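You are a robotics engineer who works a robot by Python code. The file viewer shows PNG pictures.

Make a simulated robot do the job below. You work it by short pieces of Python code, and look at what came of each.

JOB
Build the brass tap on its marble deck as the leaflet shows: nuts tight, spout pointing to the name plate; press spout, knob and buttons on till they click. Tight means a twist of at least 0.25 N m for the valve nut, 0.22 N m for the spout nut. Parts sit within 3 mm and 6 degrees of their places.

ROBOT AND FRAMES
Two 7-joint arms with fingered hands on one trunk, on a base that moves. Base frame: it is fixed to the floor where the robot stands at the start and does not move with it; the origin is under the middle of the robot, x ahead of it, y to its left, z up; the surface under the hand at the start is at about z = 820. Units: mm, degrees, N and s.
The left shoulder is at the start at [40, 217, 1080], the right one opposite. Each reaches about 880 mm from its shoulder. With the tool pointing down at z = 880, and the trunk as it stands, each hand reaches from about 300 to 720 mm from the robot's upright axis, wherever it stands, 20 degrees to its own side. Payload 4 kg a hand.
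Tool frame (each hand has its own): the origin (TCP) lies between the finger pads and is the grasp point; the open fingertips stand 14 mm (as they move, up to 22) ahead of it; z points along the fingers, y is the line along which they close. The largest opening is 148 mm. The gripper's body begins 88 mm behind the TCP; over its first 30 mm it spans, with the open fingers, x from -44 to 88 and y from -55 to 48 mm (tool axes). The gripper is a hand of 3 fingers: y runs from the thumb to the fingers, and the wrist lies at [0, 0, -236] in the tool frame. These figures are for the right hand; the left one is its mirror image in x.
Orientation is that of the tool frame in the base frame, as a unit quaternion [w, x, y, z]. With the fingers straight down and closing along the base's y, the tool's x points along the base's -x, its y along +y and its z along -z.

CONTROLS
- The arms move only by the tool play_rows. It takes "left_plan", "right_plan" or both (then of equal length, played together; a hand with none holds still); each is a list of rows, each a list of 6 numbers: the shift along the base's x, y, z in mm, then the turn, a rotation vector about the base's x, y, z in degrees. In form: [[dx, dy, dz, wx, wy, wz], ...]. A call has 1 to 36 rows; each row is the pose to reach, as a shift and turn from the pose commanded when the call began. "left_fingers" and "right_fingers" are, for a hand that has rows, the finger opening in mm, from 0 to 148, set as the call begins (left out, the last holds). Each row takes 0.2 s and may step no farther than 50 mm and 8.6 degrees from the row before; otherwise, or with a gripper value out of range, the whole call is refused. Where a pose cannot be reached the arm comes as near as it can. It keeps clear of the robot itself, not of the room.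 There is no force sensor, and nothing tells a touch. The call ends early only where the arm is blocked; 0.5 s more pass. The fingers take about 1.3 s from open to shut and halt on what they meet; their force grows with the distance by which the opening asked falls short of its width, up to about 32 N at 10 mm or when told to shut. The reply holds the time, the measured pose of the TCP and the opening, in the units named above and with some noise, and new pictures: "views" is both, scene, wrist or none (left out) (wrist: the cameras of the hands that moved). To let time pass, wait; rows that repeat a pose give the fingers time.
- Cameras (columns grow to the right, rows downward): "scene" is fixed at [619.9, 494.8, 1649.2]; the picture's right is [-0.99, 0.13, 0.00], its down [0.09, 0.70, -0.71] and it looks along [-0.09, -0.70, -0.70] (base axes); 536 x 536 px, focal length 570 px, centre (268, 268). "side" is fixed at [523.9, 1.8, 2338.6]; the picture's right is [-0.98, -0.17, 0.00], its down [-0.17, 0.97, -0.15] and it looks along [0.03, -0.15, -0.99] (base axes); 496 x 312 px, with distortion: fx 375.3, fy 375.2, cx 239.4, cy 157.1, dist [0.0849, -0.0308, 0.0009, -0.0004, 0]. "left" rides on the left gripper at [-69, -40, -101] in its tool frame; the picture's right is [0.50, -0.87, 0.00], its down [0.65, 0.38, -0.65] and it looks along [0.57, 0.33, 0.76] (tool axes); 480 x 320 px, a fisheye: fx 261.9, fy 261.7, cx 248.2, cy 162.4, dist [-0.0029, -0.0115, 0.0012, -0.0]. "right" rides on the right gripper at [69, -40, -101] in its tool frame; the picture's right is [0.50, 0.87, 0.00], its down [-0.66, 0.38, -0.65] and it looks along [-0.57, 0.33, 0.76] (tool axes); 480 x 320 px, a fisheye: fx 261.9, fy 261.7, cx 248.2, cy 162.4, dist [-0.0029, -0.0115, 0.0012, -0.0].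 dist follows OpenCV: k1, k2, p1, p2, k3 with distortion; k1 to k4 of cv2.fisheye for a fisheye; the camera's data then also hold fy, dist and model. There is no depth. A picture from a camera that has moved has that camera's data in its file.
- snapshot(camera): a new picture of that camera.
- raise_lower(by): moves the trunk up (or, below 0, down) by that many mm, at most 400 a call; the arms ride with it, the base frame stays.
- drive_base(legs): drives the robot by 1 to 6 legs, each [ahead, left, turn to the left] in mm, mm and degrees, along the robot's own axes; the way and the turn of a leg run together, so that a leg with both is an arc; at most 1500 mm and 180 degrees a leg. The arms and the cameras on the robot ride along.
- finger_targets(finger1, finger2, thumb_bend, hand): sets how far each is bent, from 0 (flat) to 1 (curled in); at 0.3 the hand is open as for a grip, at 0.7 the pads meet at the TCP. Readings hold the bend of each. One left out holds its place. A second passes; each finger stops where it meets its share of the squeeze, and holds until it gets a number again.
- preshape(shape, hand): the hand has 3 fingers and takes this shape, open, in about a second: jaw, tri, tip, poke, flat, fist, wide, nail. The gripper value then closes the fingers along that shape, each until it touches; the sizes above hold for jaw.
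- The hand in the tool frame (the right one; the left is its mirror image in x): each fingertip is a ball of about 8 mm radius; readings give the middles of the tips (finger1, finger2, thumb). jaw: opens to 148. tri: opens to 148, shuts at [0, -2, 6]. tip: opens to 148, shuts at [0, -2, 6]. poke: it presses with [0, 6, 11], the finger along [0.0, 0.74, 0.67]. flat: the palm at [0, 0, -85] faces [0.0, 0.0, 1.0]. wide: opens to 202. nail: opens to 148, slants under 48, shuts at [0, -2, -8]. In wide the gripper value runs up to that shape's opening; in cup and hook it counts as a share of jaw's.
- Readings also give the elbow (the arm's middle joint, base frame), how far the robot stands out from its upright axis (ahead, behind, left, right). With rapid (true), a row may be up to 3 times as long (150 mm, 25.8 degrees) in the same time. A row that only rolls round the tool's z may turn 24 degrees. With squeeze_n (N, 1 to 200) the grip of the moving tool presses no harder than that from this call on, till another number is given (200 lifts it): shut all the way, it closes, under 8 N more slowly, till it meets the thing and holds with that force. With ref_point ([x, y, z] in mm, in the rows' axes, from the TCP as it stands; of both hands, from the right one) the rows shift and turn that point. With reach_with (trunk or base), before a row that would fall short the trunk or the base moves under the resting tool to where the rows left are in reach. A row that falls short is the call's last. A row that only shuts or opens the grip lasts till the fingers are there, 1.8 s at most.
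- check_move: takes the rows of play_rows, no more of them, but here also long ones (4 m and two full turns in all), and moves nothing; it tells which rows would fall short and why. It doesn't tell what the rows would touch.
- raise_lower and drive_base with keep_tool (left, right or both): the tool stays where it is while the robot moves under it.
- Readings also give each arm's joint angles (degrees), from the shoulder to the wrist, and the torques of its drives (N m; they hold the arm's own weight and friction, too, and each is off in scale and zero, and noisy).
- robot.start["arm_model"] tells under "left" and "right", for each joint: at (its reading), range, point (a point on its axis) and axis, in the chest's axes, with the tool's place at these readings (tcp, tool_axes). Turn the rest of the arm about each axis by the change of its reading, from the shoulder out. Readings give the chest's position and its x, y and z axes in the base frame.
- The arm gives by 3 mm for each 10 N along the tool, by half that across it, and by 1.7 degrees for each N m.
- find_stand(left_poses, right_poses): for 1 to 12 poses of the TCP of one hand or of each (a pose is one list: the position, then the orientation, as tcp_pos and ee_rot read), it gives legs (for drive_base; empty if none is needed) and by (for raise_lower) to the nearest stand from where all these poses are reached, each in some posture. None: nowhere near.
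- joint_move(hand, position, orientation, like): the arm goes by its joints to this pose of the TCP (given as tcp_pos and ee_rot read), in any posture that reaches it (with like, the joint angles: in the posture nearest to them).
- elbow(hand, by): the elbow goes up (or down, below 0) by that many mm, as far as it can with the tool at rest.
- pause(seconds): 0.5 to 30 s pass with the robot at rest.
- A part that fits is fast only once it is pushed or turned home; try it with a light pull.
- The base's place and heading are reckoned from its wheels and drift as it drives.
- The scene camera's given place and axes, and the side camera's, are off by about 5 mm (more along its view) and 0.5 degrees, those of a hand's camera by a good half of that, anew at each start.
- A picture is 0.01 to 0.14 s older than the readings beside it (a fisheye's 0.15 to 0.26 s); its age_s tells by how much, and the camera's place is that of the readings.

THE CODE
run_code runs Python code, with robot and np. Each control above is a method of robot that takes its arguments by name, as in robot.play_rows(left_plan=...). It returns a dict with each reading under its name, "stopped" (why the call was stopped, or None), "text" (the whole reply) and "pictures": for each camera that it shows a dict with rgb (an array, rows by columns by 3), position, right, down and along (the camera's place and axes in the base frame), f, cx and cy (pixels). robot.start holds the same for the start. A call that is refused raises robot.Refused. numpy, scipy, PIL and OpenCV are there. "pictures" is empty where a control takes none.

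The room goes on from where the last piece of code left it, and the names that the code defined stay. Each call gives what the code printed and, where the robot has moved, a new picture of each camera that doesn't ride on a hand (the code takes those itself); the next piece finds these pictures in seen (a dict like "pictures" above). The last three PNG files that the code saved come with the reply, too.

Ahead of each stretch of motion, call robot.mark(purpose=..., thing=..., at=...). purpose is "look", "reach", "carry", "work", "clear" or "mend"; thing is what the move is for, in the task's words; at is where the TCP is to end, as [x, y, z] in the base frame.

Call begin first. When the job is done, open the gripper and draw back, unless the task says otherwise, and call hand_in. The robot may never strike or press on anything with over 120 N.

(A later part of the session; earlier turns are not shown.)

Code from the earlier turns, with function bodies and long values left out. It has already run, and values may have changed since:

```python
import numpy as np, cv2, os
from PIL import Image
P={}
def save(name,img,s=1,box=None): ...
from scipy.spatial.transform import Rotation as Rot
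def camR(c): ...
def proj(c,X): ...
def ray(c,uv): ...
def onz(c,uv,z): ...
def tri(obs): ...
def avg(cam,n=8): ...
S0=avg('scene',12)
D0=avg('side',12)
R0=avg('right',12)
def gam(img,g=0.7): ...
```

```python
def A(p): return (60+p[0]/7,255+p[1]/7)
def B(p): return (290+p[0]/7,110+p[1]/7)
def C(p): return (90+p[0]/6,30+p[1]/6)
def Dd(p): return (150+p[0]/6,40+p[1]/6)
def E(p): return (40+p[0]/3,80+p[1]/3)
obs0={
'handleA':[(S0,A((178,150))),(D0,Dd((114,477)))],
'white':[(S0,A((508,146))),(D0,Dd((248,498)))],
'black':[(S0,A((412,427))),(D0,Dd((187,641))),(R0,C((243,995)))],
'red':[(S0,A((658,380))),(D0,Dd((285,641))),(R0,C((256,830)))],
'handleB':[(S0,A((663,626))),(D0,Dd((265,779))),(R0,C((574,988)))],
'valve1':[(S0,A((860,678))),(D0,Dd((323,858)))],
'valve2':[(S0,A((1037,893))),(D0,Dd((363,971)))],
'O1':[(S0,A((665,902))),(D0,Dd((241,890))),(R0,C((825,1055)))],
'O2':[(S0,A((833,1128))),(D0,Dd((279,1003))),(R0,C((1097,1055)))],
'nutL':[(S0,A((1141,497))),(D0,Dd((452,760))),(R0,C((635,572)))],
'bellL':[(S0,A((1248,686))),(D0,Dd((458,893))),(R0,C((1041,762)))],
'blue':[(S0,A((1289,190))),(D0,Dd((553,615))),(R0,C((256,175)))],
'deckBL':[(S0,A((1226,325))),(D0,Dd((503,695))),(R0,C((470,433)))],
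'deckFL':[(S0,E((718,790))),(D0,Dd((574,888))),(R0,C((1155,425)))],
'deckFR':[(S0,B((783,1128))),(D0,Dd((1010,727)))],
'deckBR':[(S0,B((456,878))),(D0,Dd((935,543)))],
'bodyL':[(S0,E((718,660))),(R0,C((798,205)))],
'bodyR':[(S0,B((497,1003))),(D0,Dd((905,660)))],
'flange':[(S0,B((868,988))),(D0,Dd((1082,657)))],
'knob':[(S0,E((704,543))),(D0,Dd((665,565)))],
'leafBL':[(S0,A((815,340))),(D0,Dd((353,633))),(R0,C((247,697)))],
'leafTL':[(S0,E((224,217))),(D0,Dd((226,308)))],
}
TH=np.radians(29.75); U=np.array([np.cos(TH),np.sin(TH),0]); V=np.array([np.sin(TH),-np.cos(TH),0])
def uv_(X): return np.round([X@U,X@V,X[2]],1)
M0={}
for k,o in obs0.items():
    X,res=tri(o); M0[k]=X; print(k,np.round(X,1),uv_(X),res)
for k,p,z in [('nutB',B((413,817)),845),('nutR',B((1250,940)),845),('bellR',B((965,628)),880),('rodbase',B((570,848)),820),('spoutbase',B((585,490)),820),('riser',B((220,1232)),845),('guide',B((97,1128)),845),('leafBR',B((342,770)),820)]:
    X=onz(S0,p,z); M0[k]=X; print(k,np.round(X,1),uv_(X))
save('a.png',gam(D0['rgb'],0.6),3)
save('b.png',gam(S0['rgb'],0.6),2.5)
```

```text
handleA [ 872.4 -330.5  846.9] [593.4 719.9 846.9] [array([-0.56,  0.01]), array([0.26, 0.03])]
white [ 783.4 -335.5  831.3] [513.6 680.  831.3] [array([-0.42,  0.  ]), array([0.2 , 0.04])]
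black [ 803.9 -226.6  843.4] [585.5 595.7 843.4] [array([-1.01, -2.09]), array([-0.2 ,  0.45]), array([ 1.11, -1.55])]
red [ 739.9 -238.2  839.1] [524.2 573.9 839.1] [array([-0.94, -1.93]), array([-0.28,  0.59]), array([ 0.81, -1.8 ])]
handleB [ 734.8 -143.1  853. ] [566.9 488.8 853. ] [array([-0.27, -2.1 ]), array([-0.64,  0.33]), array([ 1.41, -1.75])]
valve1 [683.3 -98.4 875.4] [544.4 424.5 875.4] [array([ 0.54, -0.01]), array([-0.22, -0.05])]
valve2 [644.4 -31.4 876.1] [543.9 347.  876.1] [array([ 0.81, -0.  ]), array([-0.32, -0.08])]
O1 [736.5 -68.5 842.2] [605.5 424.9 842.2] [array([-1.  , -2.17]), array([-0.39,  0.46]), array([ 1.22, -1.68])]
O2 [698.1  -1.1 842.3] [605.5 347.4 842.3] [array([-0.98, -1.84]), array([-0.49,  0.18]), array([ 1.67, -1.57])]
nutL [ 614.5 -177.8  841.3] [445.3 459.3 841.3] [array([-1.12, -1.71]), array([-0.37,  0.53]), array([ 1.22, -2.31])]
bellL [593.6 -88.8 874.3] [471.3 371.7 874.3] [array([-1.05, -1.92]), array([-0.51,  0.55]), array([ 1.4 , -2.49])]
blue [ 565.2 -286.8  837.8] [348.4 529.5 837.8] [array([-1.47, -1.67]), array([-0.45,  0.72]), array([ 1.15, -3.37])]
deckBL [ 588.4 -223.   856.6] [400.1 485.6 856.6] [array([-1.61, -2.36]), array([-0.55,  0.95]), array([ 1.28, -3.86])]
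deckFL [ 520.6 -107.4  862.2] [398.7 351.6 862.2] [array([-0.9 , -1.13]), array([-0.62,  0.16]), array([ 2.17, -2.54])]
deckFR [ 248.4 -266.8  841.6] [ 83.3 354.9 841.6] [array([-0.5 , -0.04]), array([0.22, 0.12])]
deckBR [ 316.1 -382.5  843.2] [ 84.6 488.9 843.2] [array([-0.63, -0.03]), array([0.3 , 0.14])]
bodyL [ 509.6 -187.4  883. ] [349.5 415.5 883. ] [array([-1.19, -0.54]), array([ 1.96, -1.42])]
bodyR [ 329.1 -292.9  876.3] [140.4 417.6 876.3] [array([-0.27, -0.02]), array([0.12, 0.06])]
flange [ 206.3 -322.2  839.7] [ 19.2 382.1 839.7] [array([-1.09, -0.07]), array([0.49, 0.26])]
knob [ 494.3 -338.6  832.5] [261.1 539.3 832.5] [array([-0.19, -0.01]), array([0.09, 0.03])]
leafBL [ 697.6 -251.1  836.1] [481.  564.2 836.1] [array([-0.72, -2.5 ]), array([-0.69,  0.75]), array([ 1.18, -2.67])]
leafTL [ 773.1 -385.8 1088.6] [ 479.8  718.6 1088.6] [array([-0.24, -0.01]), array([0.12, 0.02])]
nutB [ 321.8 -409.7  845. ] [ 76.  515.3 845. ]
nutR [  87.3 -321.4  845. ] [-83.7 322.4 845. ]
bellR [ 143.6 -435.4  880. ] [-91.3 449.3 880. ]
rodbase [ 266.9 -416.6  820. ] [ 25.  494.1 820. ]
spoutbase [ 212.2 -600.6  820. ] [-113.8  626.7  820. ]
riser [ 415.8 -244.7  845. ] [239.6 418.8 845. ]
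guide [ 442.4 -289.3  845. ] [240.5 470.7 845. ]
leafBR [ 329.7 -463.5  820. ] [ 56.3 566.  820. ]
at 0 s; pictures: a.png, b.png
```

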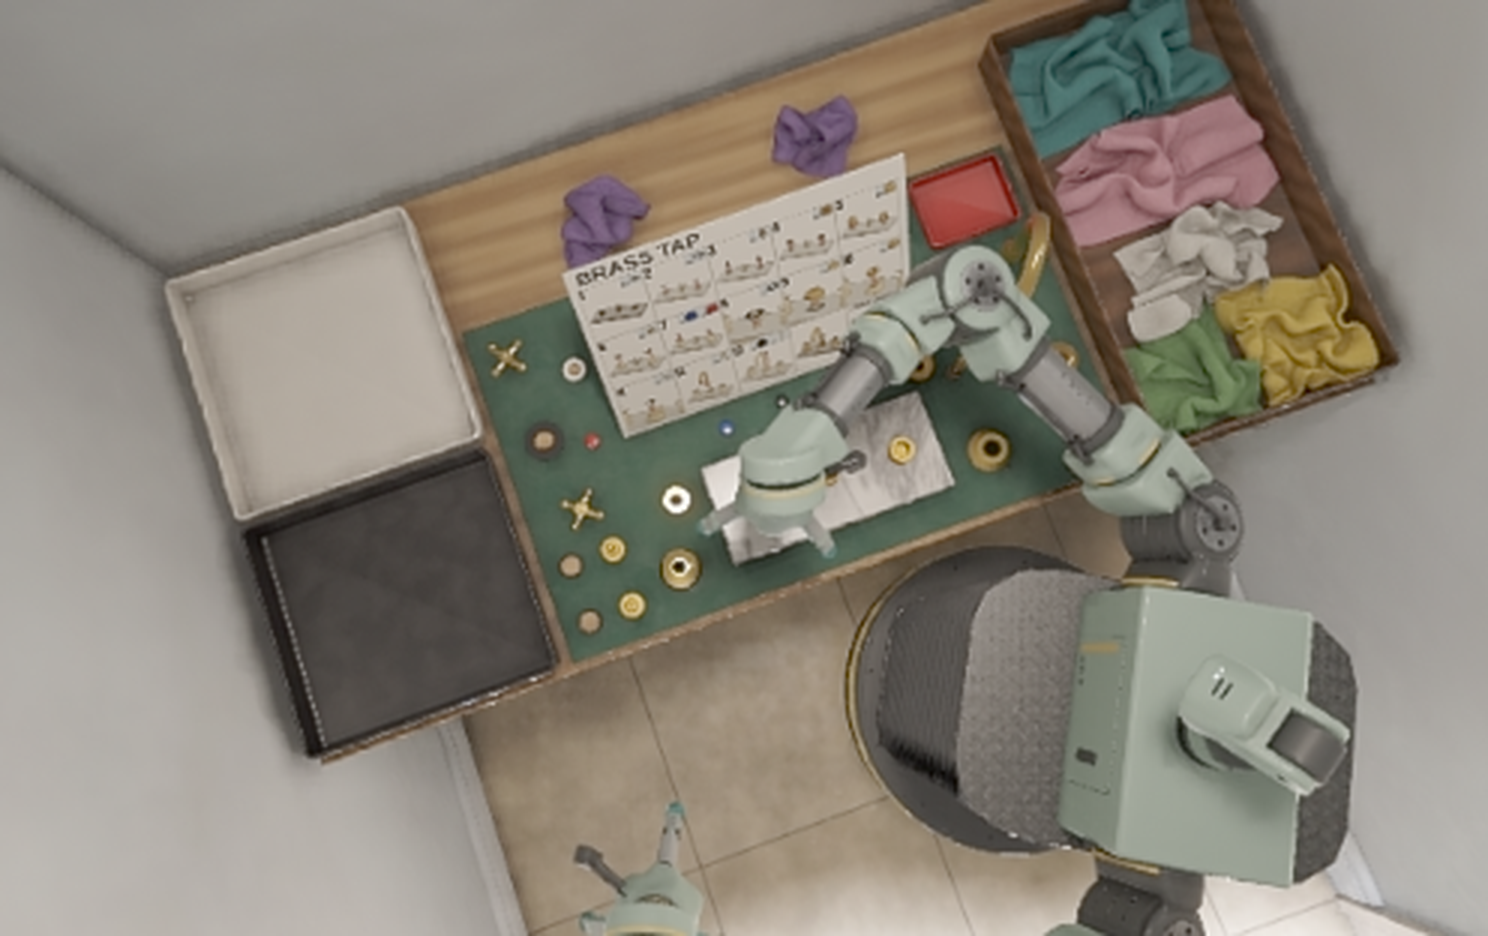

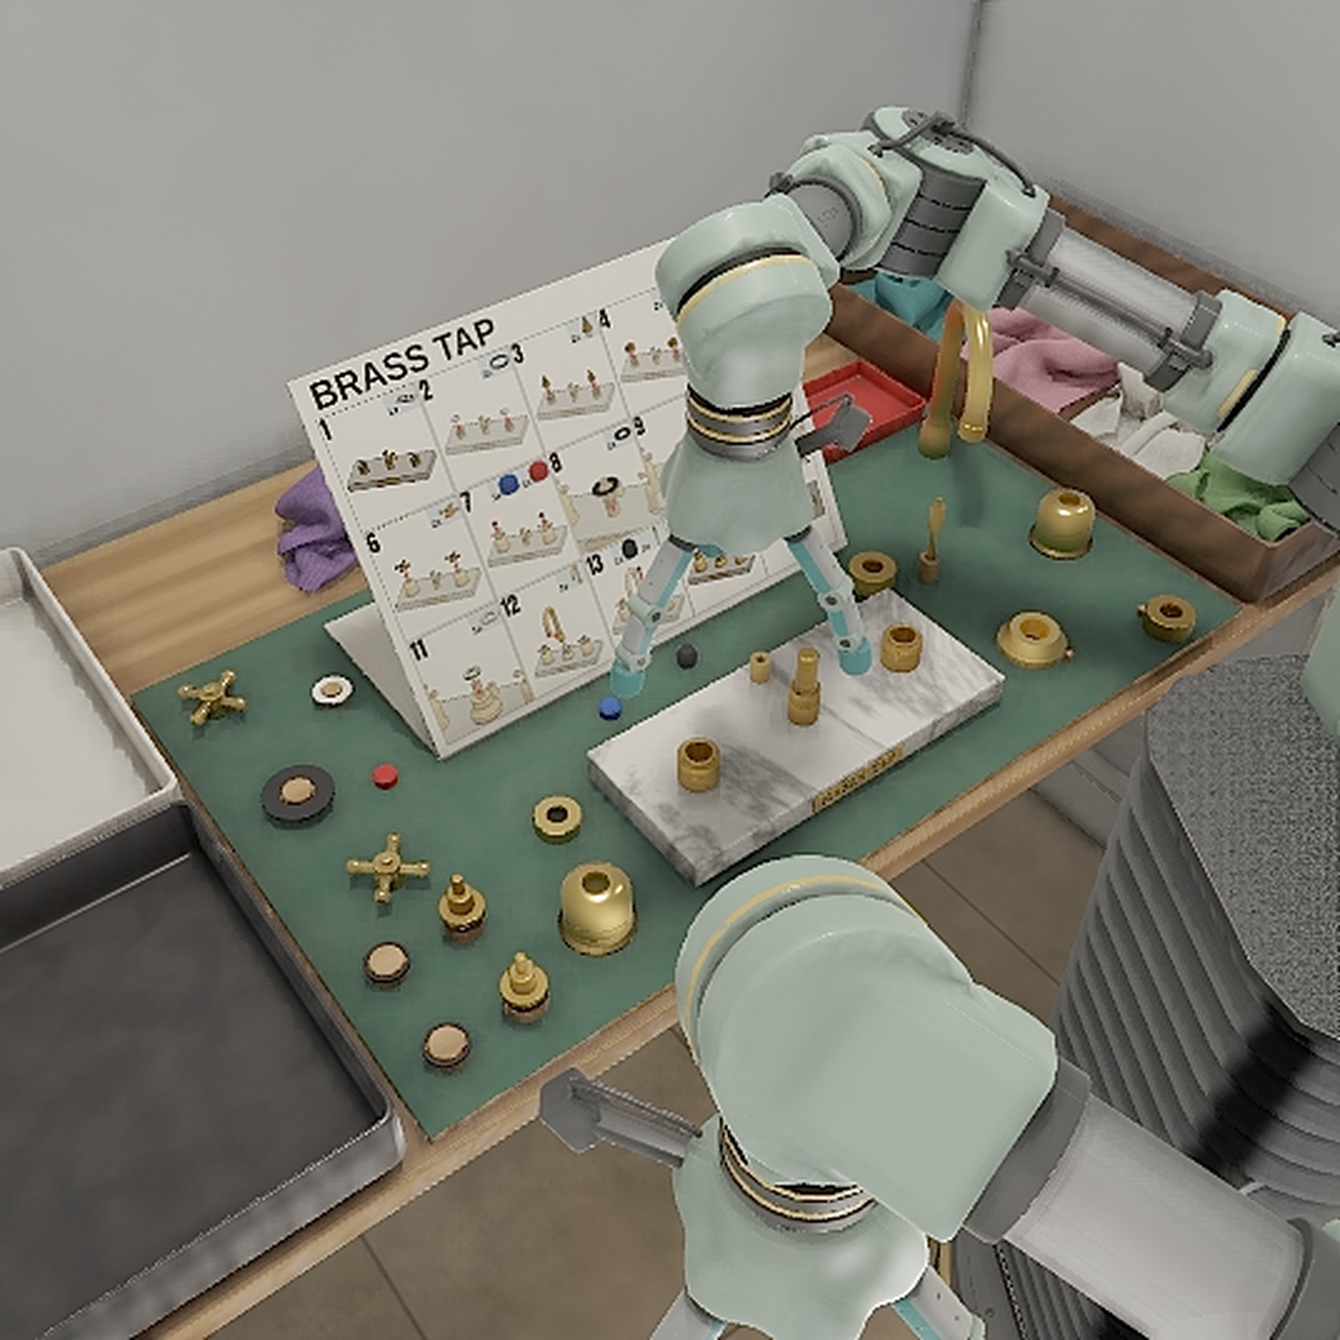

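```python
for z in [700,800,850,900]:
    print(z,[np.round(onz(D0,np.array(p)/3,z)[:2]) for p in [(960,790),(975,620),(960,700),(1010,578),(1040,838)]],
      [np.round(onz(S0,np.array(p)/2.5,z)[:2]) for p in [(1150,690),(1200,660),(1200,880),(1290,1020)]])
for z in [100,200,300]:
    print(z,[np.round(onz(D0,np.array(p)/3,z)[:2]) for p in [(843,690),(1000,546),(1010,855),(880,600),(880,790)]])
for p in [(560,675),(1075,495),(322,762)]:
    print(uv_(onz(D0,np.array(p)/3,820)))
for p in [(430,1175),(1230,630)]:
    print(uv_(onz(S0,np.array(p)/2.5,820)))
AM=robot.start['arm_model']
def fk(h,q):
    m=AM[h]; T=np.eye(4); pts=[]; axs=[]
    for i in range(7):
        a=np.array(m['axis'][i],float); a/=np.linalg.norm(a); p=np.array(m['point'][i],float)
        pts.append(T[:3,:3]@p+T[:3,3]); axs.append(T[:3,:3]@a)
        R=Rot.from_rotvec(a*np.radians(q[i]-m['at'][i])).as_matrix()
        Ti=np.eye(4); Ti[:3,:3]=R; Ti[:3,3]=p-R@p; T=T@Ti
    return T[:3,:3]@np.array(m['tcp'])+T[:3,3], T[:3,:3]@np.array(m['tool_axes']).T, pts, axs
for h in ['left','right']:
    print(fk(h,AM[h]['at'])[:2])
```

```text
700 [array([157., 135.]), array([ 168., -101.]), array([174.,  14.]), array([ 127., -170.]), array([ 41., 178.])] [array([  53., -366.]), array([  -9., -398.]), array([  93., -151.]), array([ 77., -17.])]
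800 [array([180., 127.]), array([190., -95.]), array([195.,  13.]), array([ 151., -159.]), array([ 71., 167.])] [array([ 112., -276.]), array([  57., -304.]), array([148., -83.]), array([134.,  37.])]
850 [array([191., 123.]), array([200., -92.]), array([206.,  13.]), array([ 163., -154.]), array([ 85., 162.])] [array([ 142., -230.]), array([  90., -257.]), array([176., -49.]), array([163.,  64.])]
900 [array([202., 119.]), array([211., -89.]), array([216.,  12.]), array([ 175., -149.]), array([100., 156.])] [array([ 172., -185.]), array([ 123., -210.]), array([204., -15.]), array([191.,  91.])]
100 [array([271.,  40.]), array([   9., -292.]), array([-84., 283.]), array([ 226., -145.]), array([173., 211.])]
200 [array([282.,  38.]), array([  32., -279.]), array([-57., 270.]), array([ 239., -138.]), array([189., 202.])]
300 [array([293.,  36.]), array([  55., -266.]), array([-30., 258.]), array([ 252., -132.]), array([204., 193.])]
[664.5 295.8 820. ]
[-66.8 288.3 820. ]
[986.3 296.7 820. ]
[657.4 283.5 820. ]
[-130.6  290.4  820. ]
(array([533. , 272. , -27.4]), array([[-1.0e+00, -1.1e-03,  8.7e-03],
       [-1.1e-03,  1.0e+00, -3.0e-04],
       [-8.7e-03, -3.0e-04, -1.0e+00]]))
(array([ 483.3, -170.5,  -46.5]), array([[-1.0e+00,  1.0e-04,  8.3e-03],
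       [ 1.0e-04,  1.0e+00,  7.0e-04],
       [-8.3e-03,  7.0e-04, -1.0e+00]]))
at 0 s; pictures: none, as the robot has not moved
```

```python
from scipy.optimize import least_squares
def Rdown(yaw):
    # tool down; yaw 0 = start orientation (tool y along base +y)
    return Rot.from_euler('z',yaw,degrees=True).as_matrix()@np.diag([-1.,1,-1])
def ik(h,p,R,q0,w=0.02):
    rg=np.array(AM[h]['range'])
    q0=np.clip(q0,rg[:,0]+1,rg[:,1]-1)
    def f(q):
        pp,RR,_,_=fk(h,q)
        return np.r_[pp-p,np.degrees(Rot.from_matrix(RR@R.T).as_rotvec())*3,w*(q-q0)]
    s=least_squares(f,q0,bounds=(rg[:,0],rg[:,1]))
    return s.x,np.linalg.norm(s.fun[:3]),np.linalg.norm(s.fun[3:6])/3
u0,v0=270,28
for dz in [0,80]:
  print('trunk',dz)
  for h,names in [('left',['O1','O2','valve1','bellL','handleA','white','black','blue','knob','bodyL','riser','bodyR']),('right',['nutB','nutR','bellR','flange','rodbase','spoutbase','bodyR','riser','bodyL'])]:
    for n in names:
        X=M0[n]; p=np.array([X@V-v0-5.3-4,X@U-u0,(X[2] if n!='spoutbase' else 980)-1079-dz])
        q,e,er=ik(h,p,Rdown(0),np.array(AM[h]['at']))
        print(h,n,np.round(p),np.round(q),round(e,1),round(er,1),np.round(fk(h,q)[2][3]))
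```

```text
trunk 0
left O1 [ 388.  335. -237.] [  96.   68.  -98.  122. -122.  105.  -69.] 0.0 0.0 [201. 543.  15.]
left O2 [ 310.  335. -237.] [  99.   76. -101.  138. -123.  105.  -62.] 0.0 0.0 [150. 564.  14.]
left valve1 [ 387.  274. -204.] [  96.   59.  -92.  125. -121.  111.  -60.] 0.0 0.0 [246. 515.  24.]
left bellL [ 334.  201. -205.] [  91.   50.  -84.  137. -123.  115.  -41.] 0.0 0.0 [293. 477.   8.]
left handleA [ 683.  323. -232.] [  91.   14.  -98.   11. -116.  106. -127.] 3.7 1.7 [396. 277.   2.]
left white [ 643.  244. -248.] [  90.   24.  -95.   50. -119.  105.  -97.] 0.0 0.0 [380. 339.   2.]
left black [ 558.  315. -236.] [  93.   45.  -95.   80. -121.  106.  -88.] 0.0 0.0 [315. 452.  12.]
left blue [ 492.   78. -241.] [  87.   24.  -87.   96. -129.  113.  -54.] 0.0 0.0 [381. 335. -15.]
left knob [ 502.   -9. -246.] [  86.   10.  -87.   85. -130.  112.  -52.] 0.0 0.0 [399. 251. -19.]
left bodyL [ 378.   79. -196.] [  88.   27.  -80.  122. -129.  123.  -37.] 0.0 0.0 [374. 355.  -5.]
left riser [ 382.  -30. -234.] [  83.    9.  -82.  110. -137.  123.  -33.] 0.0 0.0 [398. 245. -40.]
left bodyR [ 380. -130. -203.] [  87.   -6.  -81.   93. -134.  123.  -33.] 0.0 0.0 [394. 146.  -9.]
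right nutB [ 478. -194. -234.] [  90.   41.  -90.  105. -125.  109.  119.] 0.0 0.0 [ 332. -432.    2.]
right nutR [ 285. -354. -234.] [  98.   82.  -99.  141. -124.  108.  114.] 0.0 0.0 [ 114. -575.    8.]
right bellR [ 412. -361. -199.] [ 100.   68.  -96.  114. -122.  112.  100.] 0.0 0.0 [ 200. -543.   27.]
right flange [ 345. -251. -239.] [  89.   59.  -90.  135. -126.  109.  131.] 0.0 0.0 [ 250. -513.   -2.]
right rodbase [ 457. -245. -259.] [  88.   49.  -92.  110. -126.  106.  118.] 0.0 0.0 [ 296. -473.   -9.]
right spoutbase [ 589. -384.  -99.] [ 109.   40. -103.   57. -119.  121.   65.] 0.0 0.0 [ 318. -431.   93.]
right bodyR [ 380. -130. -203.] [  90.   36.  -83.  125. -126.  117.  140.] 0.0 0.0 [ 349. -406.    5.]
right riser [ 382.  -30. -234.] [  85.   19.  -84.  117. -132.  118.  148.] 0.0 0.0 [ 389. -308.  -26.]
right bodyL [ 378.   79. -196.] [  90.    2.  -83.  102. -130.  120.  150.] 0.0 0.0 [ 401. -197.    4.]
trunk 80
left O1 [ 388.  335. -317.] [  85.   66. -100.  120. -127.   93.  -63.] 0.0 0.0 [207. 539. -19.]
left O2 [ 310.  335. -317.] [  87.   75. -106.  135. -132.   93.  -55.] 0.0 0.0 [159. 561. -14.]
left valve1 [ 387.  274. -284.] [  85.   59.  -95.  125. -128.  102.  -56.] 0.0 0.0 [247. 514. -18.]
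left bellL [ 334.  201. -285.] [  79.   50.  -88.  137. -135.  110.  -39.] 0.0 0.0 [288. 477. -46.]
left handleA [ 683.  323. -312.] [  83.   14.  -96.   11. -113.   96. -122.] 5.4 2.4 [394. 276. -43.]
left white [ 643.  244. -328.] [  82.   23.  -94.   46. -120.   96.  -95.] 0.0 0.0 [381. 329. -46.]
left black [ 558.  315. -316.] [  83.   44.  -94.   78. -122.   97.  -84.] 0.0 0.0 [317. 448. -33.]
left blue [ 492.   78. -321.] [  78.   23.  -89.   94. -135.  106.  -52.] 0.0 0.0 [376. 332. -68.]
left knob [ 502.   -9. -326.] [  78.   10.  -89.   82. -135.  106.  -51.] 0.0 0.0 [392. 248. -73.]
left bodyL [ 378.   79. -276.] [  78.   27.  -84.  122. -139.  118.  -36.] 0.0 0.0 [366. 358. -65.]
left riser [ 382.  -30. -314.] [  73.   10.  -86.  108. -145.  118.  -33.] 0.0 0.0 [386. 248. -99.]
left bodyR [ 380. -130. -283.] [  78.   -6.  -86.   93. -141.  118.  -32.] 0.0 0.0 [388. 149. -70.]
right nutB [ 478. -194. -314.] [  81.   40.  -92.  103. -130.  102.  122.] 0.0 0.0 [ 330. -429.  -47.]
right nutR [ 285. -354. -314.] [  86.   80. -106.  138. -133.   93.  122.] 0.0 0.0 [ 124. -572.  -13.]
right bellR [ 412. -361. -279.] [  89.   67.  -98.  114. -124.   99.  107.] 0.0 0.0 [ 203. -543.   -5.]
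right flange [ 345. -251. -319.] [  78.   58.  -94.  133. -136.  101.  135.] 0.0 0.0 [ 249. -510.  -46.]
right rodbase [ 457. -245. -339.] [  78.   48.  -93.  107. -131.   97.  121.] 0.0 0.0 [ 296. -468.  -54.]
right spoutbase [ 589. -384. -179.] [ 100.   43.  -99.   63. -119.  112.   73.] 0.0 0.0 [ 317. -446.   45.]
right bodyR [ 380. -130. -283.] [  80.   36.  -88.  125. -135.  112.  142.] 0.0 0.0 [ 344. -407.  -51.]
right riser [ 382.  -30. -314.] [  76.   19.  -89.  115. -140.  113.  148.] 0.0 0.0 [ 379. -310.  -84.]
right bodyL [ 378.   79. -276.] [  80.    2.  -87.  102. -137.  116.  151.] 0.0 0.0 [ 396. -199.  -57.]
at 0 s; pictures: none, as the robot has not moved
```

```python
d=(275*U+26*V)[:2]-np.array([0.7,0.3]); th=np.radians(-60.35)
Vm=np.array([[np.sin(th),-(1-np.cos(th))],[1-np.cos(th),np.sin(th)]])/th
al=np.linalg.solve(Vm,d); print(d,al)
robot.mark(purpose='reach',thing='valve seal ring (stand square to the table)',at=[760,-222,1046])
r=robot.drive_base(legs=[[float(al[0]),float(al[1]),float(np.degrees(th))]])
print(r['text'])
```

```text
[250.95630308 113.58636933] [167.49296776 235.05225485]
time: 3.2
left_tcp_pos: [760.8, -214.0, 1046.9]
left_ee_rot: [-0.002, 0.497, 0.868, 0.0]
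left_width: 148.0
left_shape: jaw
left_bend: [0.3, 0.3, 0.3]
left_fingertips: [[-70.7, 40.9, 5.8], [71.8, 40.8, 5.5], [-0.2, -81.7, 6.3]]
left_joint angles: [116.9, 38.9, -98.2, 78.0, -117.7, 128.9, -96.5]
left_joint torques: [17.22, -3.54, 7.07, -2.2, -0.03, -0.05, 0.14]
left_elbow: [771.1, 59.4, 1211.9]
right_tcp_pos: [352.9, -395.3, 1028.1]
right_ee_rot: [0.0, 0.498, 0.867, 0.001]
right_width: 148.1
right_shape: jaw
right_bend: [0.3, 0.3, 0.3]
right_fingertips: [[70.6, 41.0, 5.5], [-71.5, 40.7, 6.2], [-0.1, -82.1, 6.3]]
right_joint angles: [112.0, 34.0, -89.1, 94.1, -115.7, 126.9, 107.1]
right_joint torques: [17.07, -1.92, 5.77, -2.51, -0.03, -0.05, -0.1]
right_elbow: [83.3, -375.1, 1199.9]
trunk travel left (down, up): [-250.0, 256.0]
robot x, y, heading: [251.3, 119.0, -59.6]
stands out: [637.0, 276.0, 495.0, 462.0]
chest position: [253.3, 113.4, 1079.3]
chest axes: [[0.5051, -0.8631, -0.0043], [0.8631, 0.5051, 0.0001], [0.0021, -0.0037, 1.0]]
at 3 s; pictures: scene, side
```

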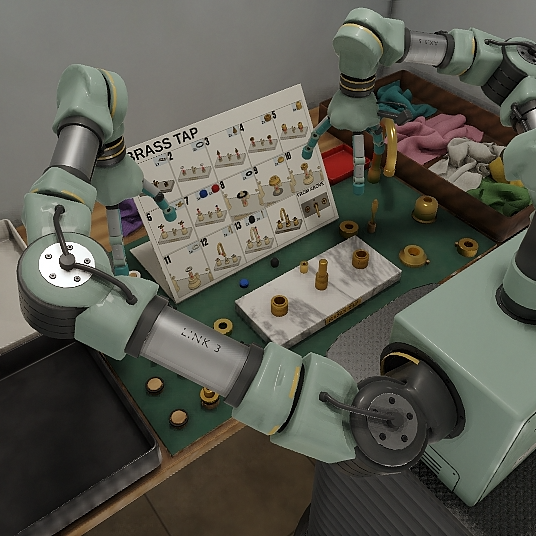

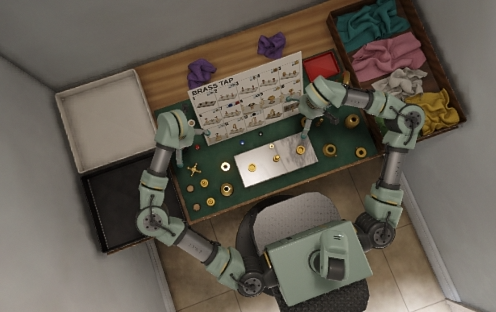

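```python
S1=avg('scene',12); L1=avg('left',10); R1=avg('right',10); D1=avg('side',8)
save('a.png',gam(S1['rgb'],0.8),7,(135,80,345,305))
save('b.png',gam(L1['rgb'],0.7),3)
save('c.png',gam(R1['rgb'],0.7),3)
print(S1['position'],S1['along'])
```

```text
[ 619.9  494.8 1649.2] [-0.09462116 -0.70317426 -0.70469341]
at 3 s; pictures: a.png, b.png, c.png
```

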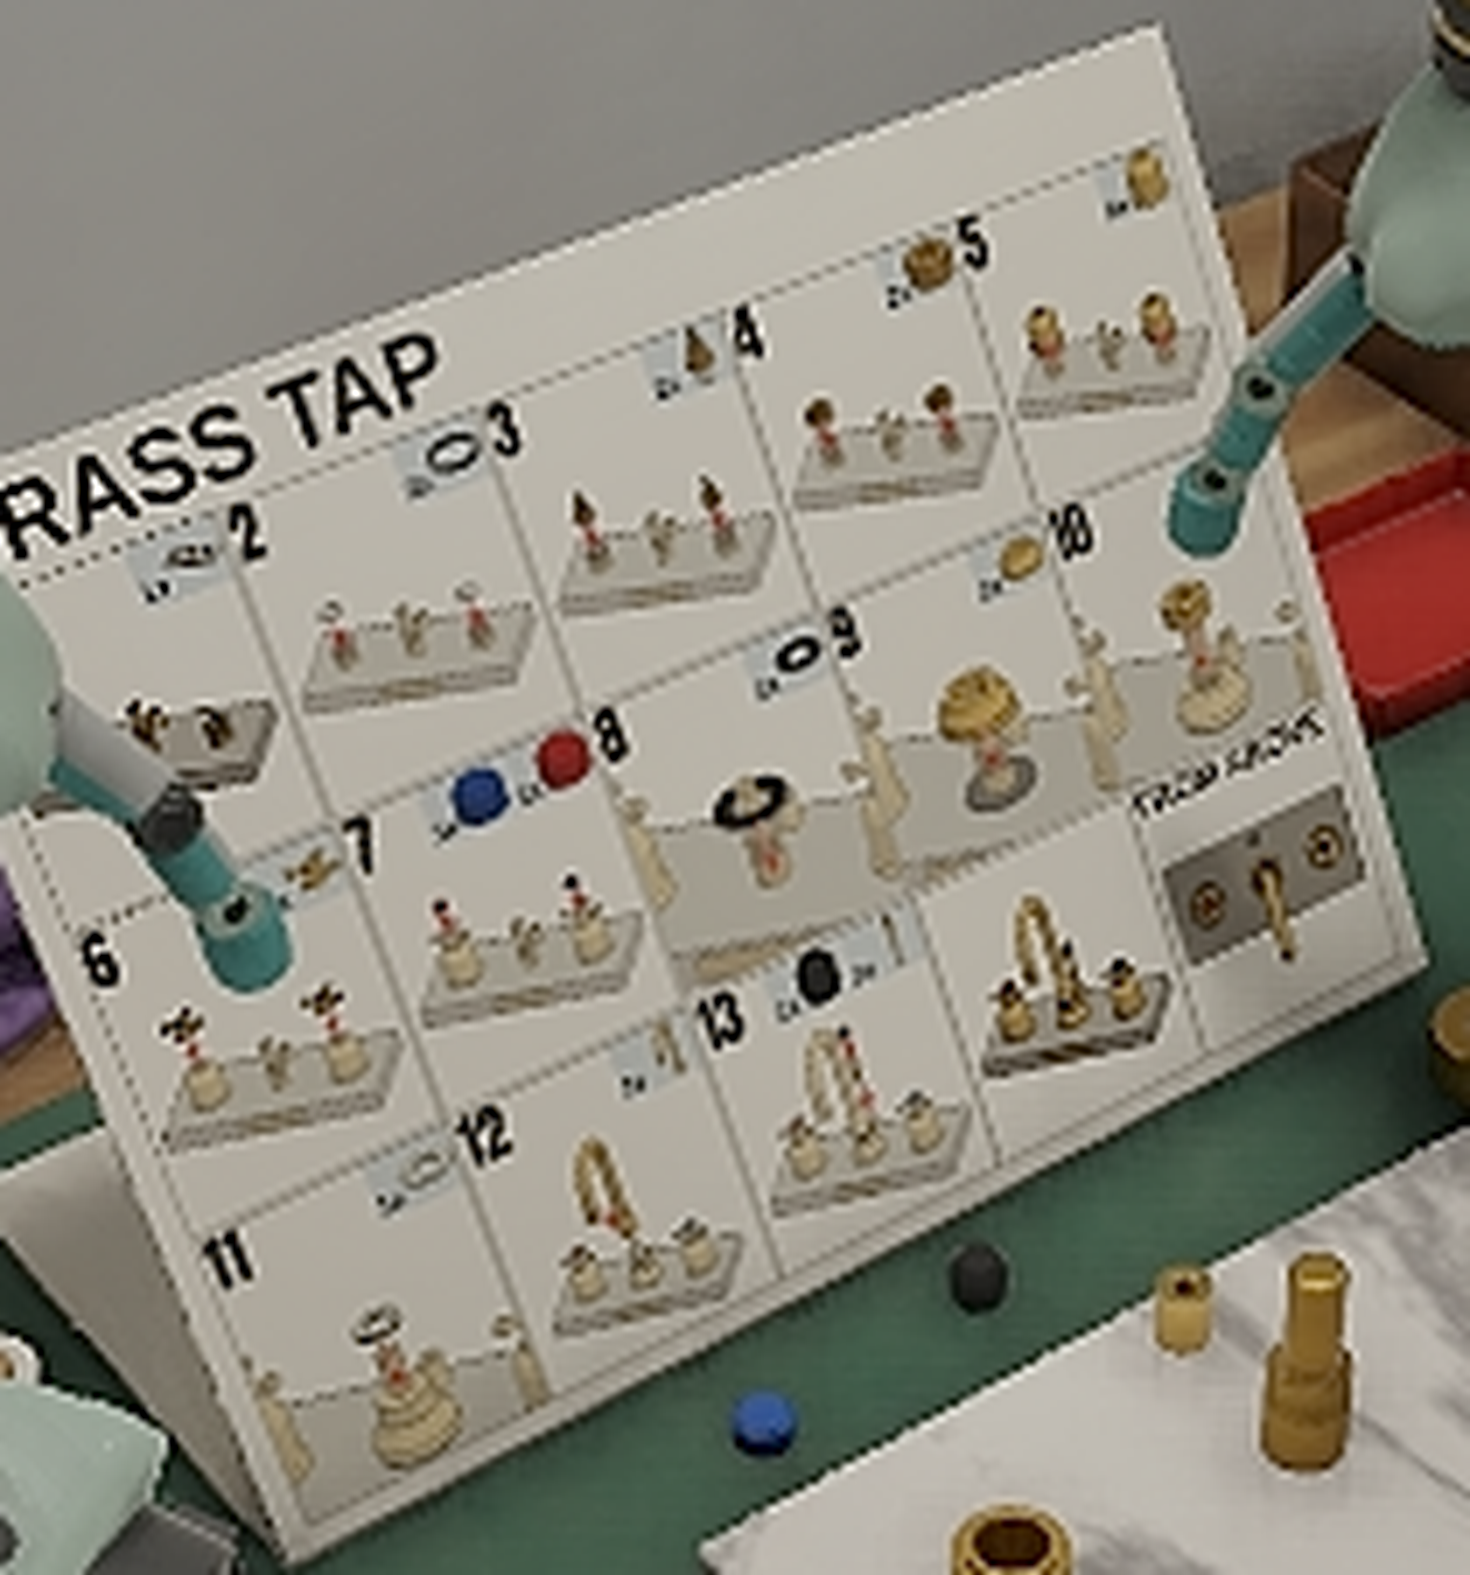

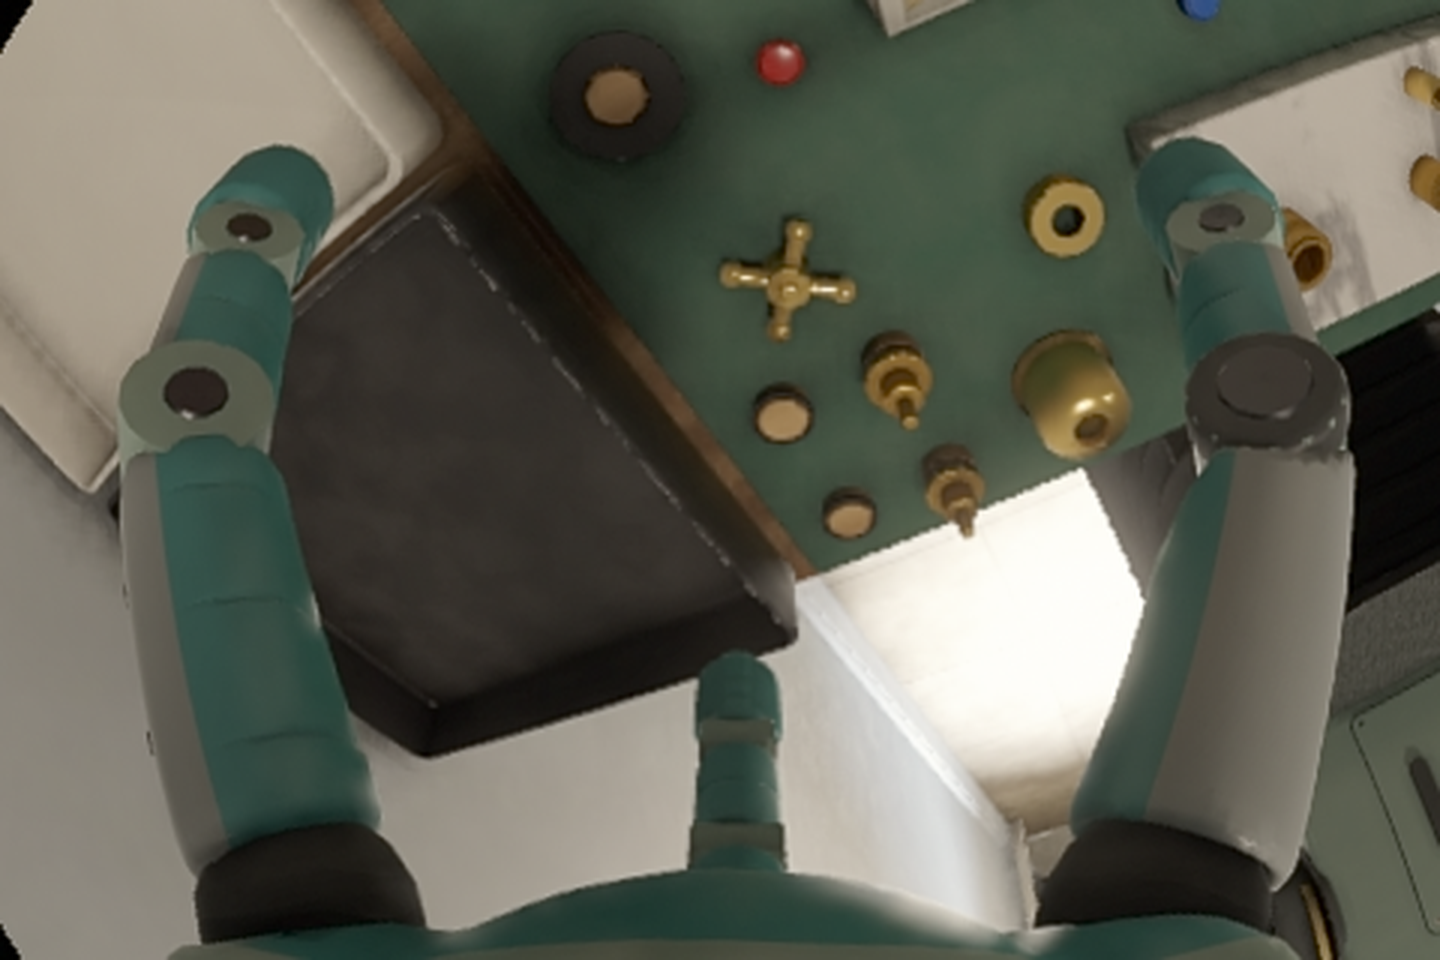

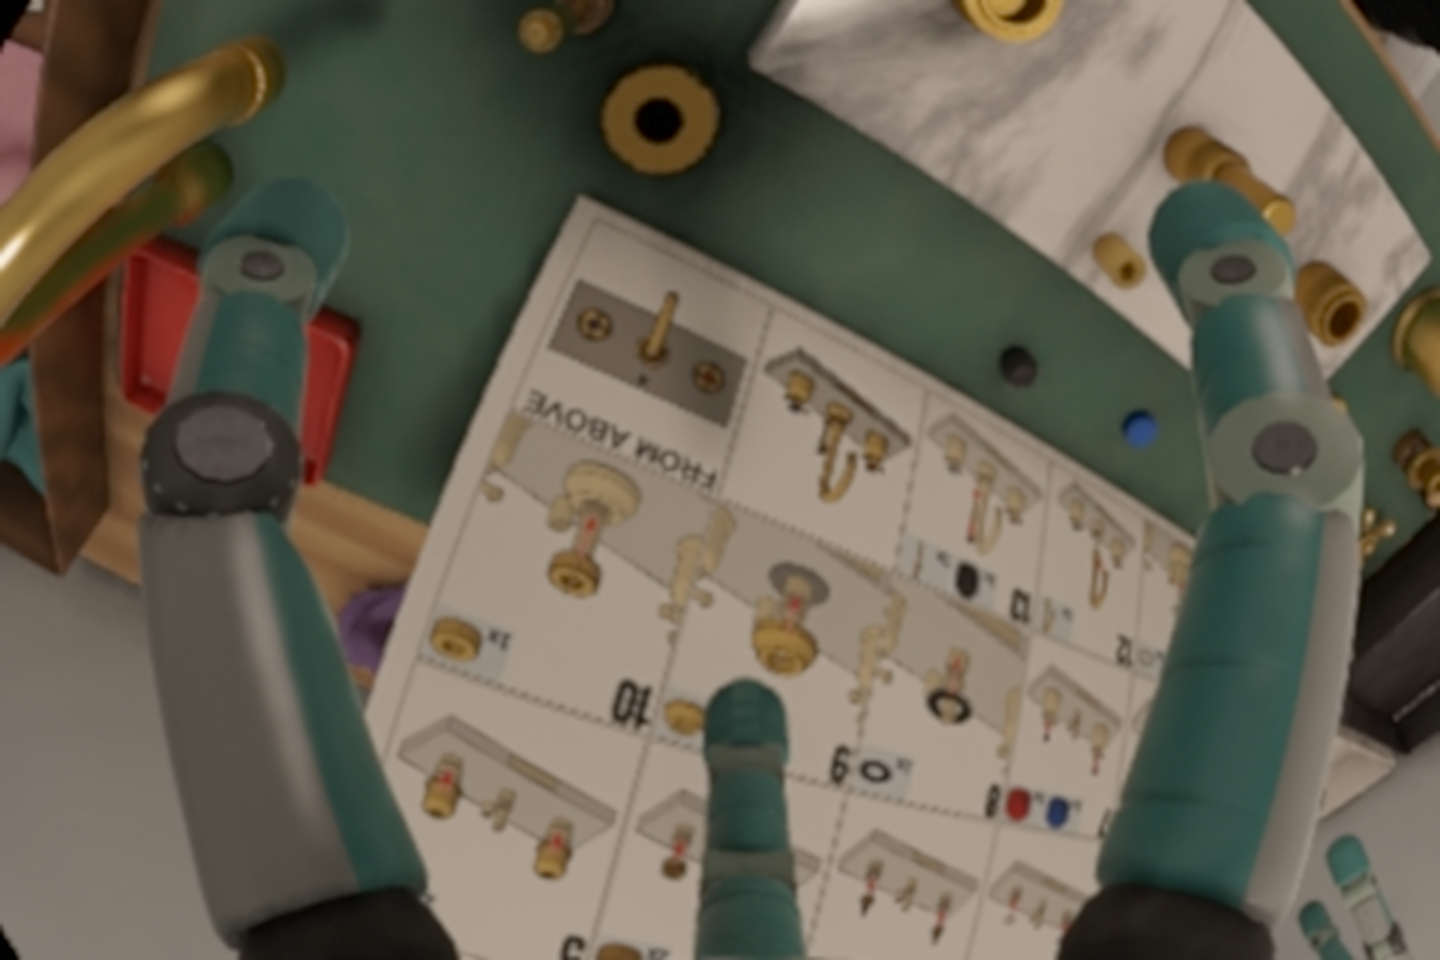

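```python
def warp(c,o,ex,ey,w,h,res,interp=cv2.INTER_CUBIC):
    xs=(np.arange(int(w/res))+.5)*res; ys=(np.arange(int(h/res))+.5)*res
    X=np.array(o)+xs[None,:,None]*np.array(ex)+ys[:,None,None]*np.array(ey)
    uv=proj(c,X).astype(np.float32)-0.5
    return cv2.remap(np.asarray(c['rgb'],np.float32),uv[...,0],uv[...,1],interp)
def sharp(img,s=1.2,a=1.5):
    img=np.asarray(img,np.float32); return np.clip(img+a*(img-cv2.GaussianBlur(img,(0,0),s)),0,255)
TL=480*U+719*V+np.array([0,0,1088]); dn=(565*V+np.array([0,0,822]))-(719*V+np.array([0,0,1088])); Ln=np.linalg.norm(dn); dn/=Ln
R1b=avg('right',30)
c=dict(R1b); c['rgb']=sharp(R1b['rgb'])
save('a.png',gam(warp(c,TL-180*U+100*dn,-U,dn,270,220,0.18),0.8))
save('b.png',gam(warp(c,TL-240*U+200*dn,-U,dn,200,120,0.13),0.8))
save('c.png',gam(warp(S1,TL+10*U,-U,dn,450,320,0.3),0.8))
```

```text
at 3 s; pictures: a.png, b.png, c.png
```

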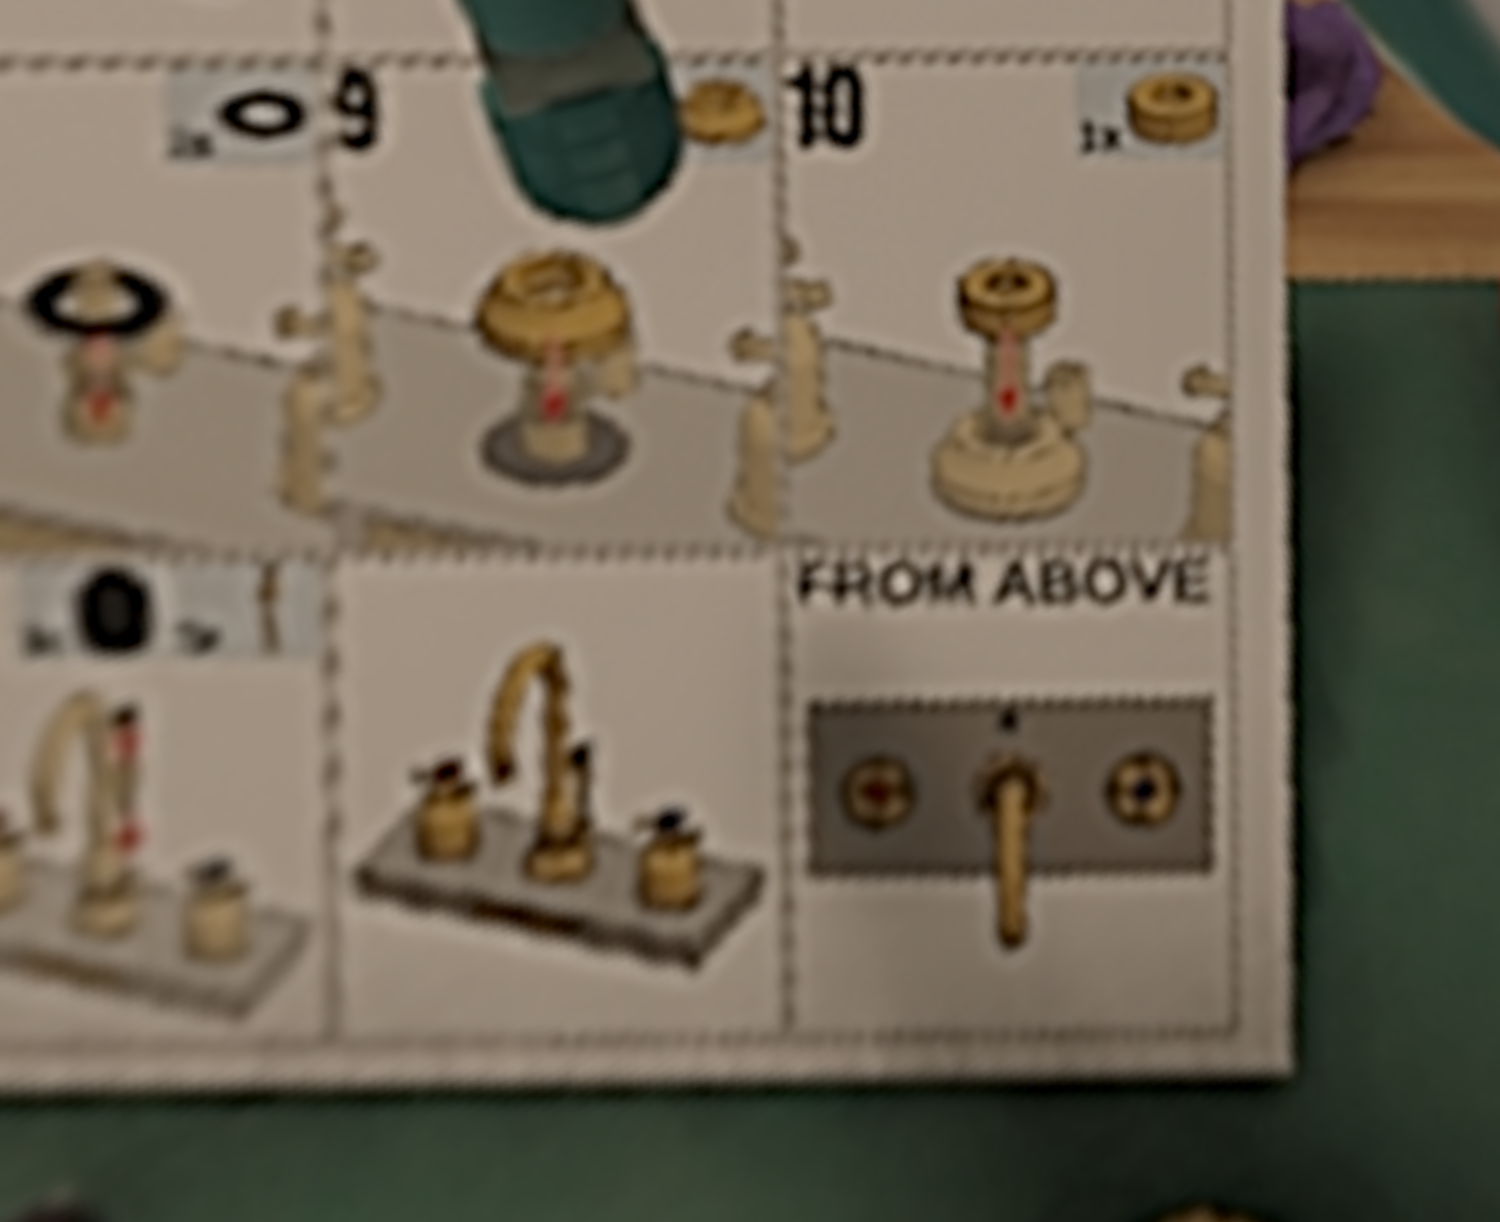

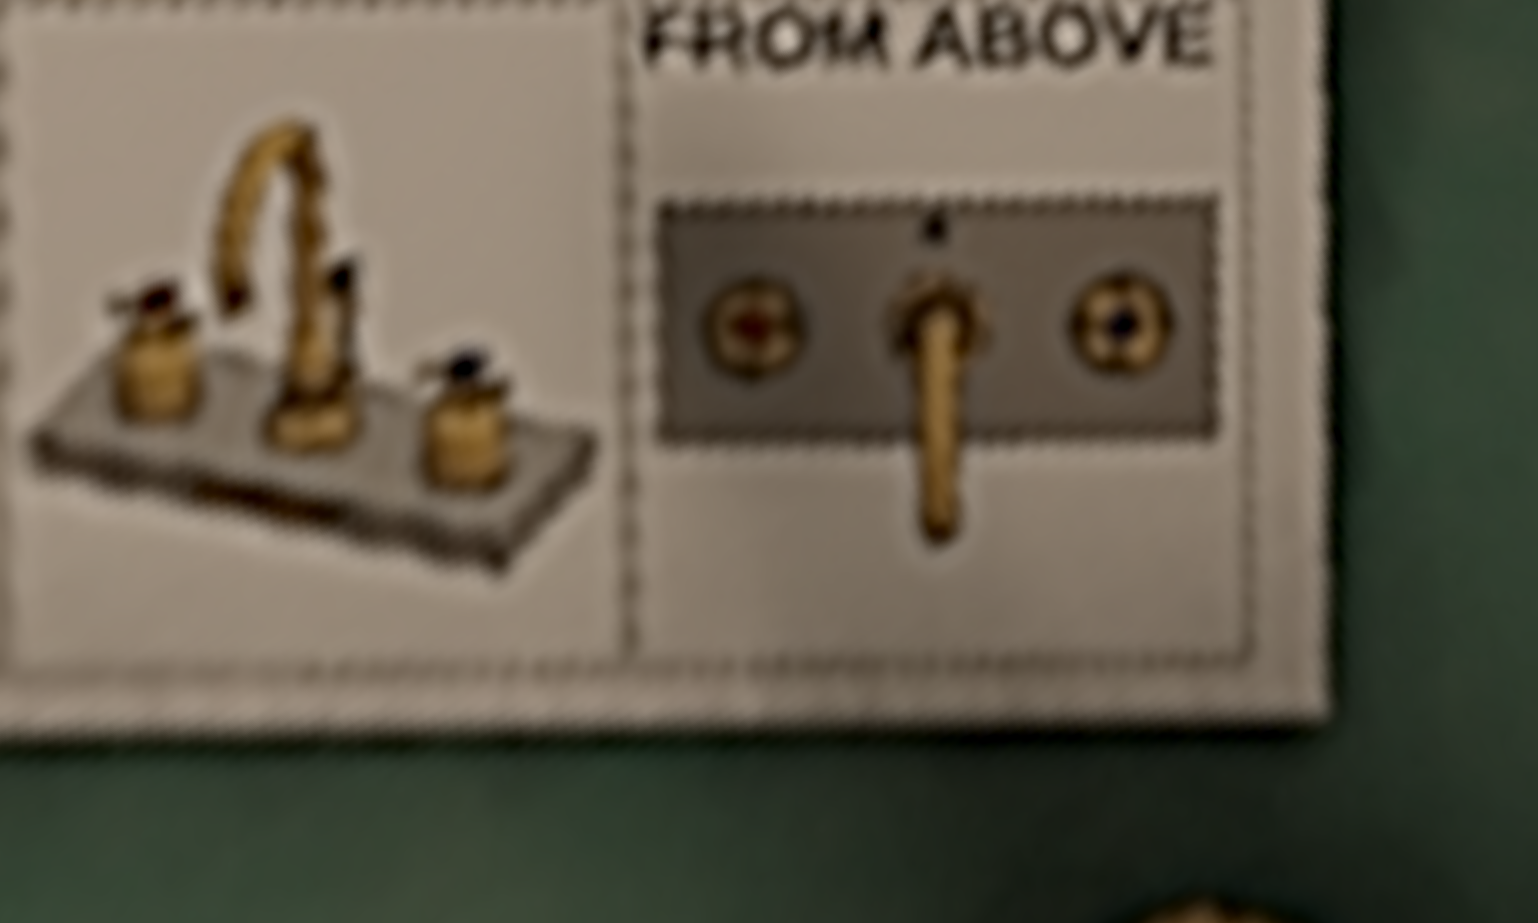

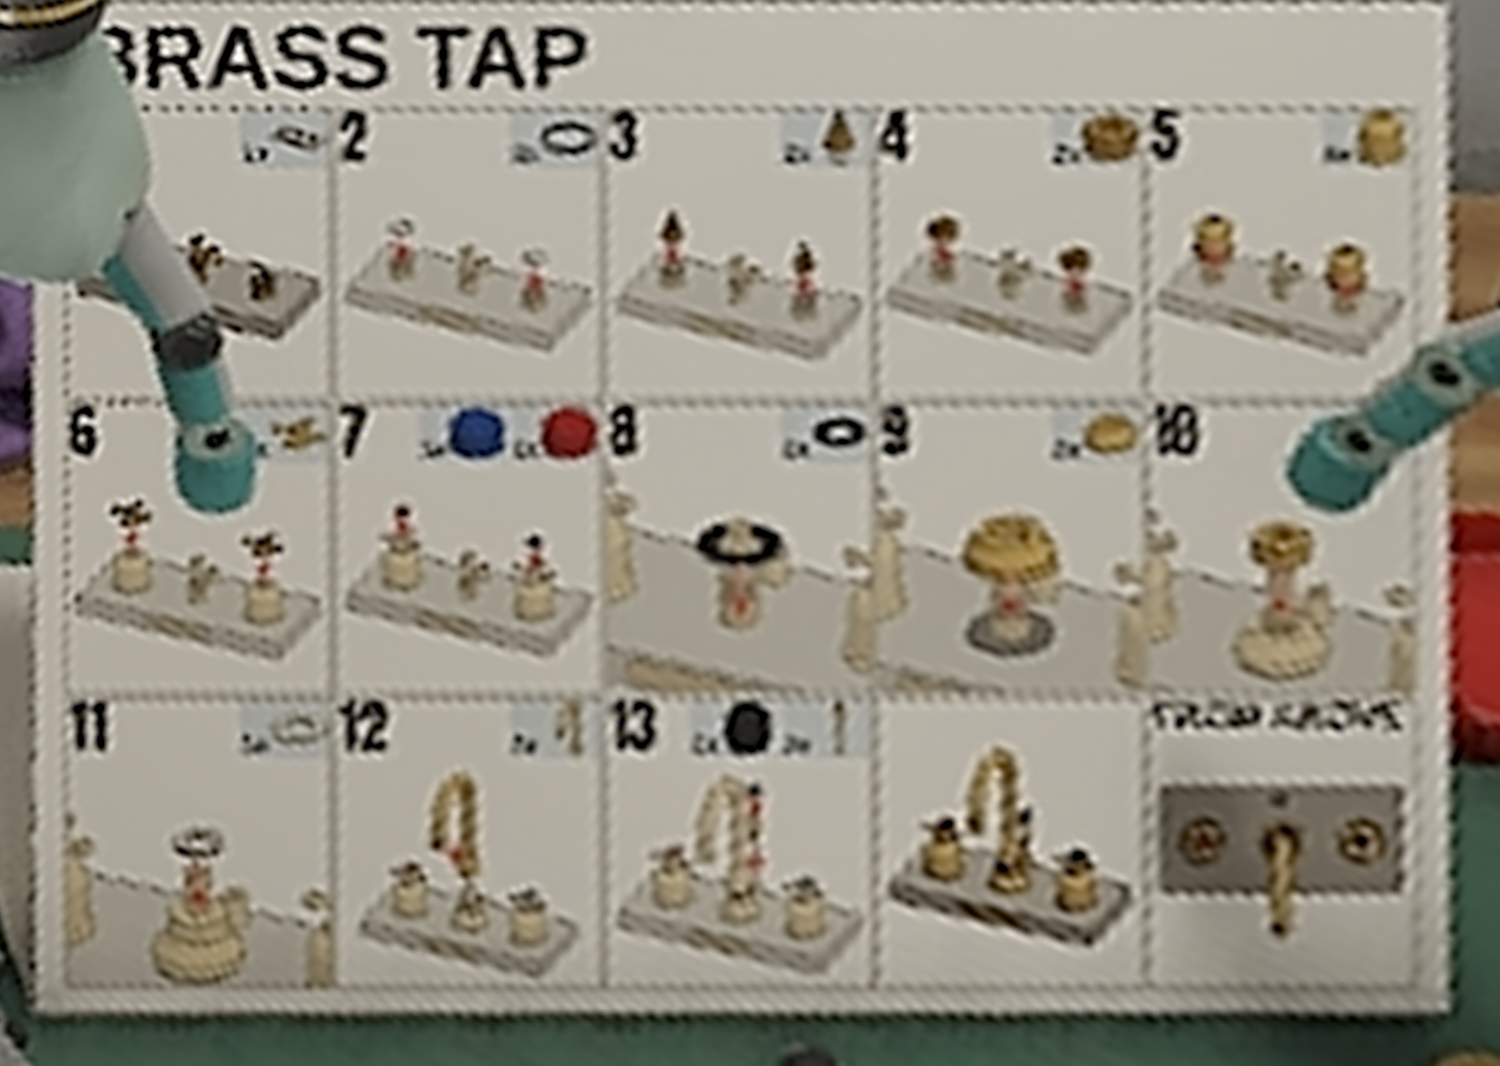

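```python
def qR(q): return Rot.from_quat([q[1],q[2],q[3],q[0]]).as_matrix()
for h in ['left','right']:
    rows=[]
    for i in range(8):
        r=robot.snapshot(camera=h); p=r['pictures'][h]
        if i==0: print(r.keys()); print(r['text'])
        if h+'_tcp_pos' in r:
            R=qR(r[h+'_ee_rot']); t=np.array(r[h+'_tcp_pos'])
            print(t,r[h+'_ee_rot'],p['position'],np.round(R.T@(p['position']-t),1),np.round(R.T@p['along'],4),np.round(R.T@p['right'],4),r[h+'_width'])
```

```text
dict_keys(['stopped', 'text', 'taken', 'pictures'])
taken
dict_keys(['stopped', 'text', 'taken', 'pictures'])
taken
at 3 s; pictures: none, as the robot has not moved
```

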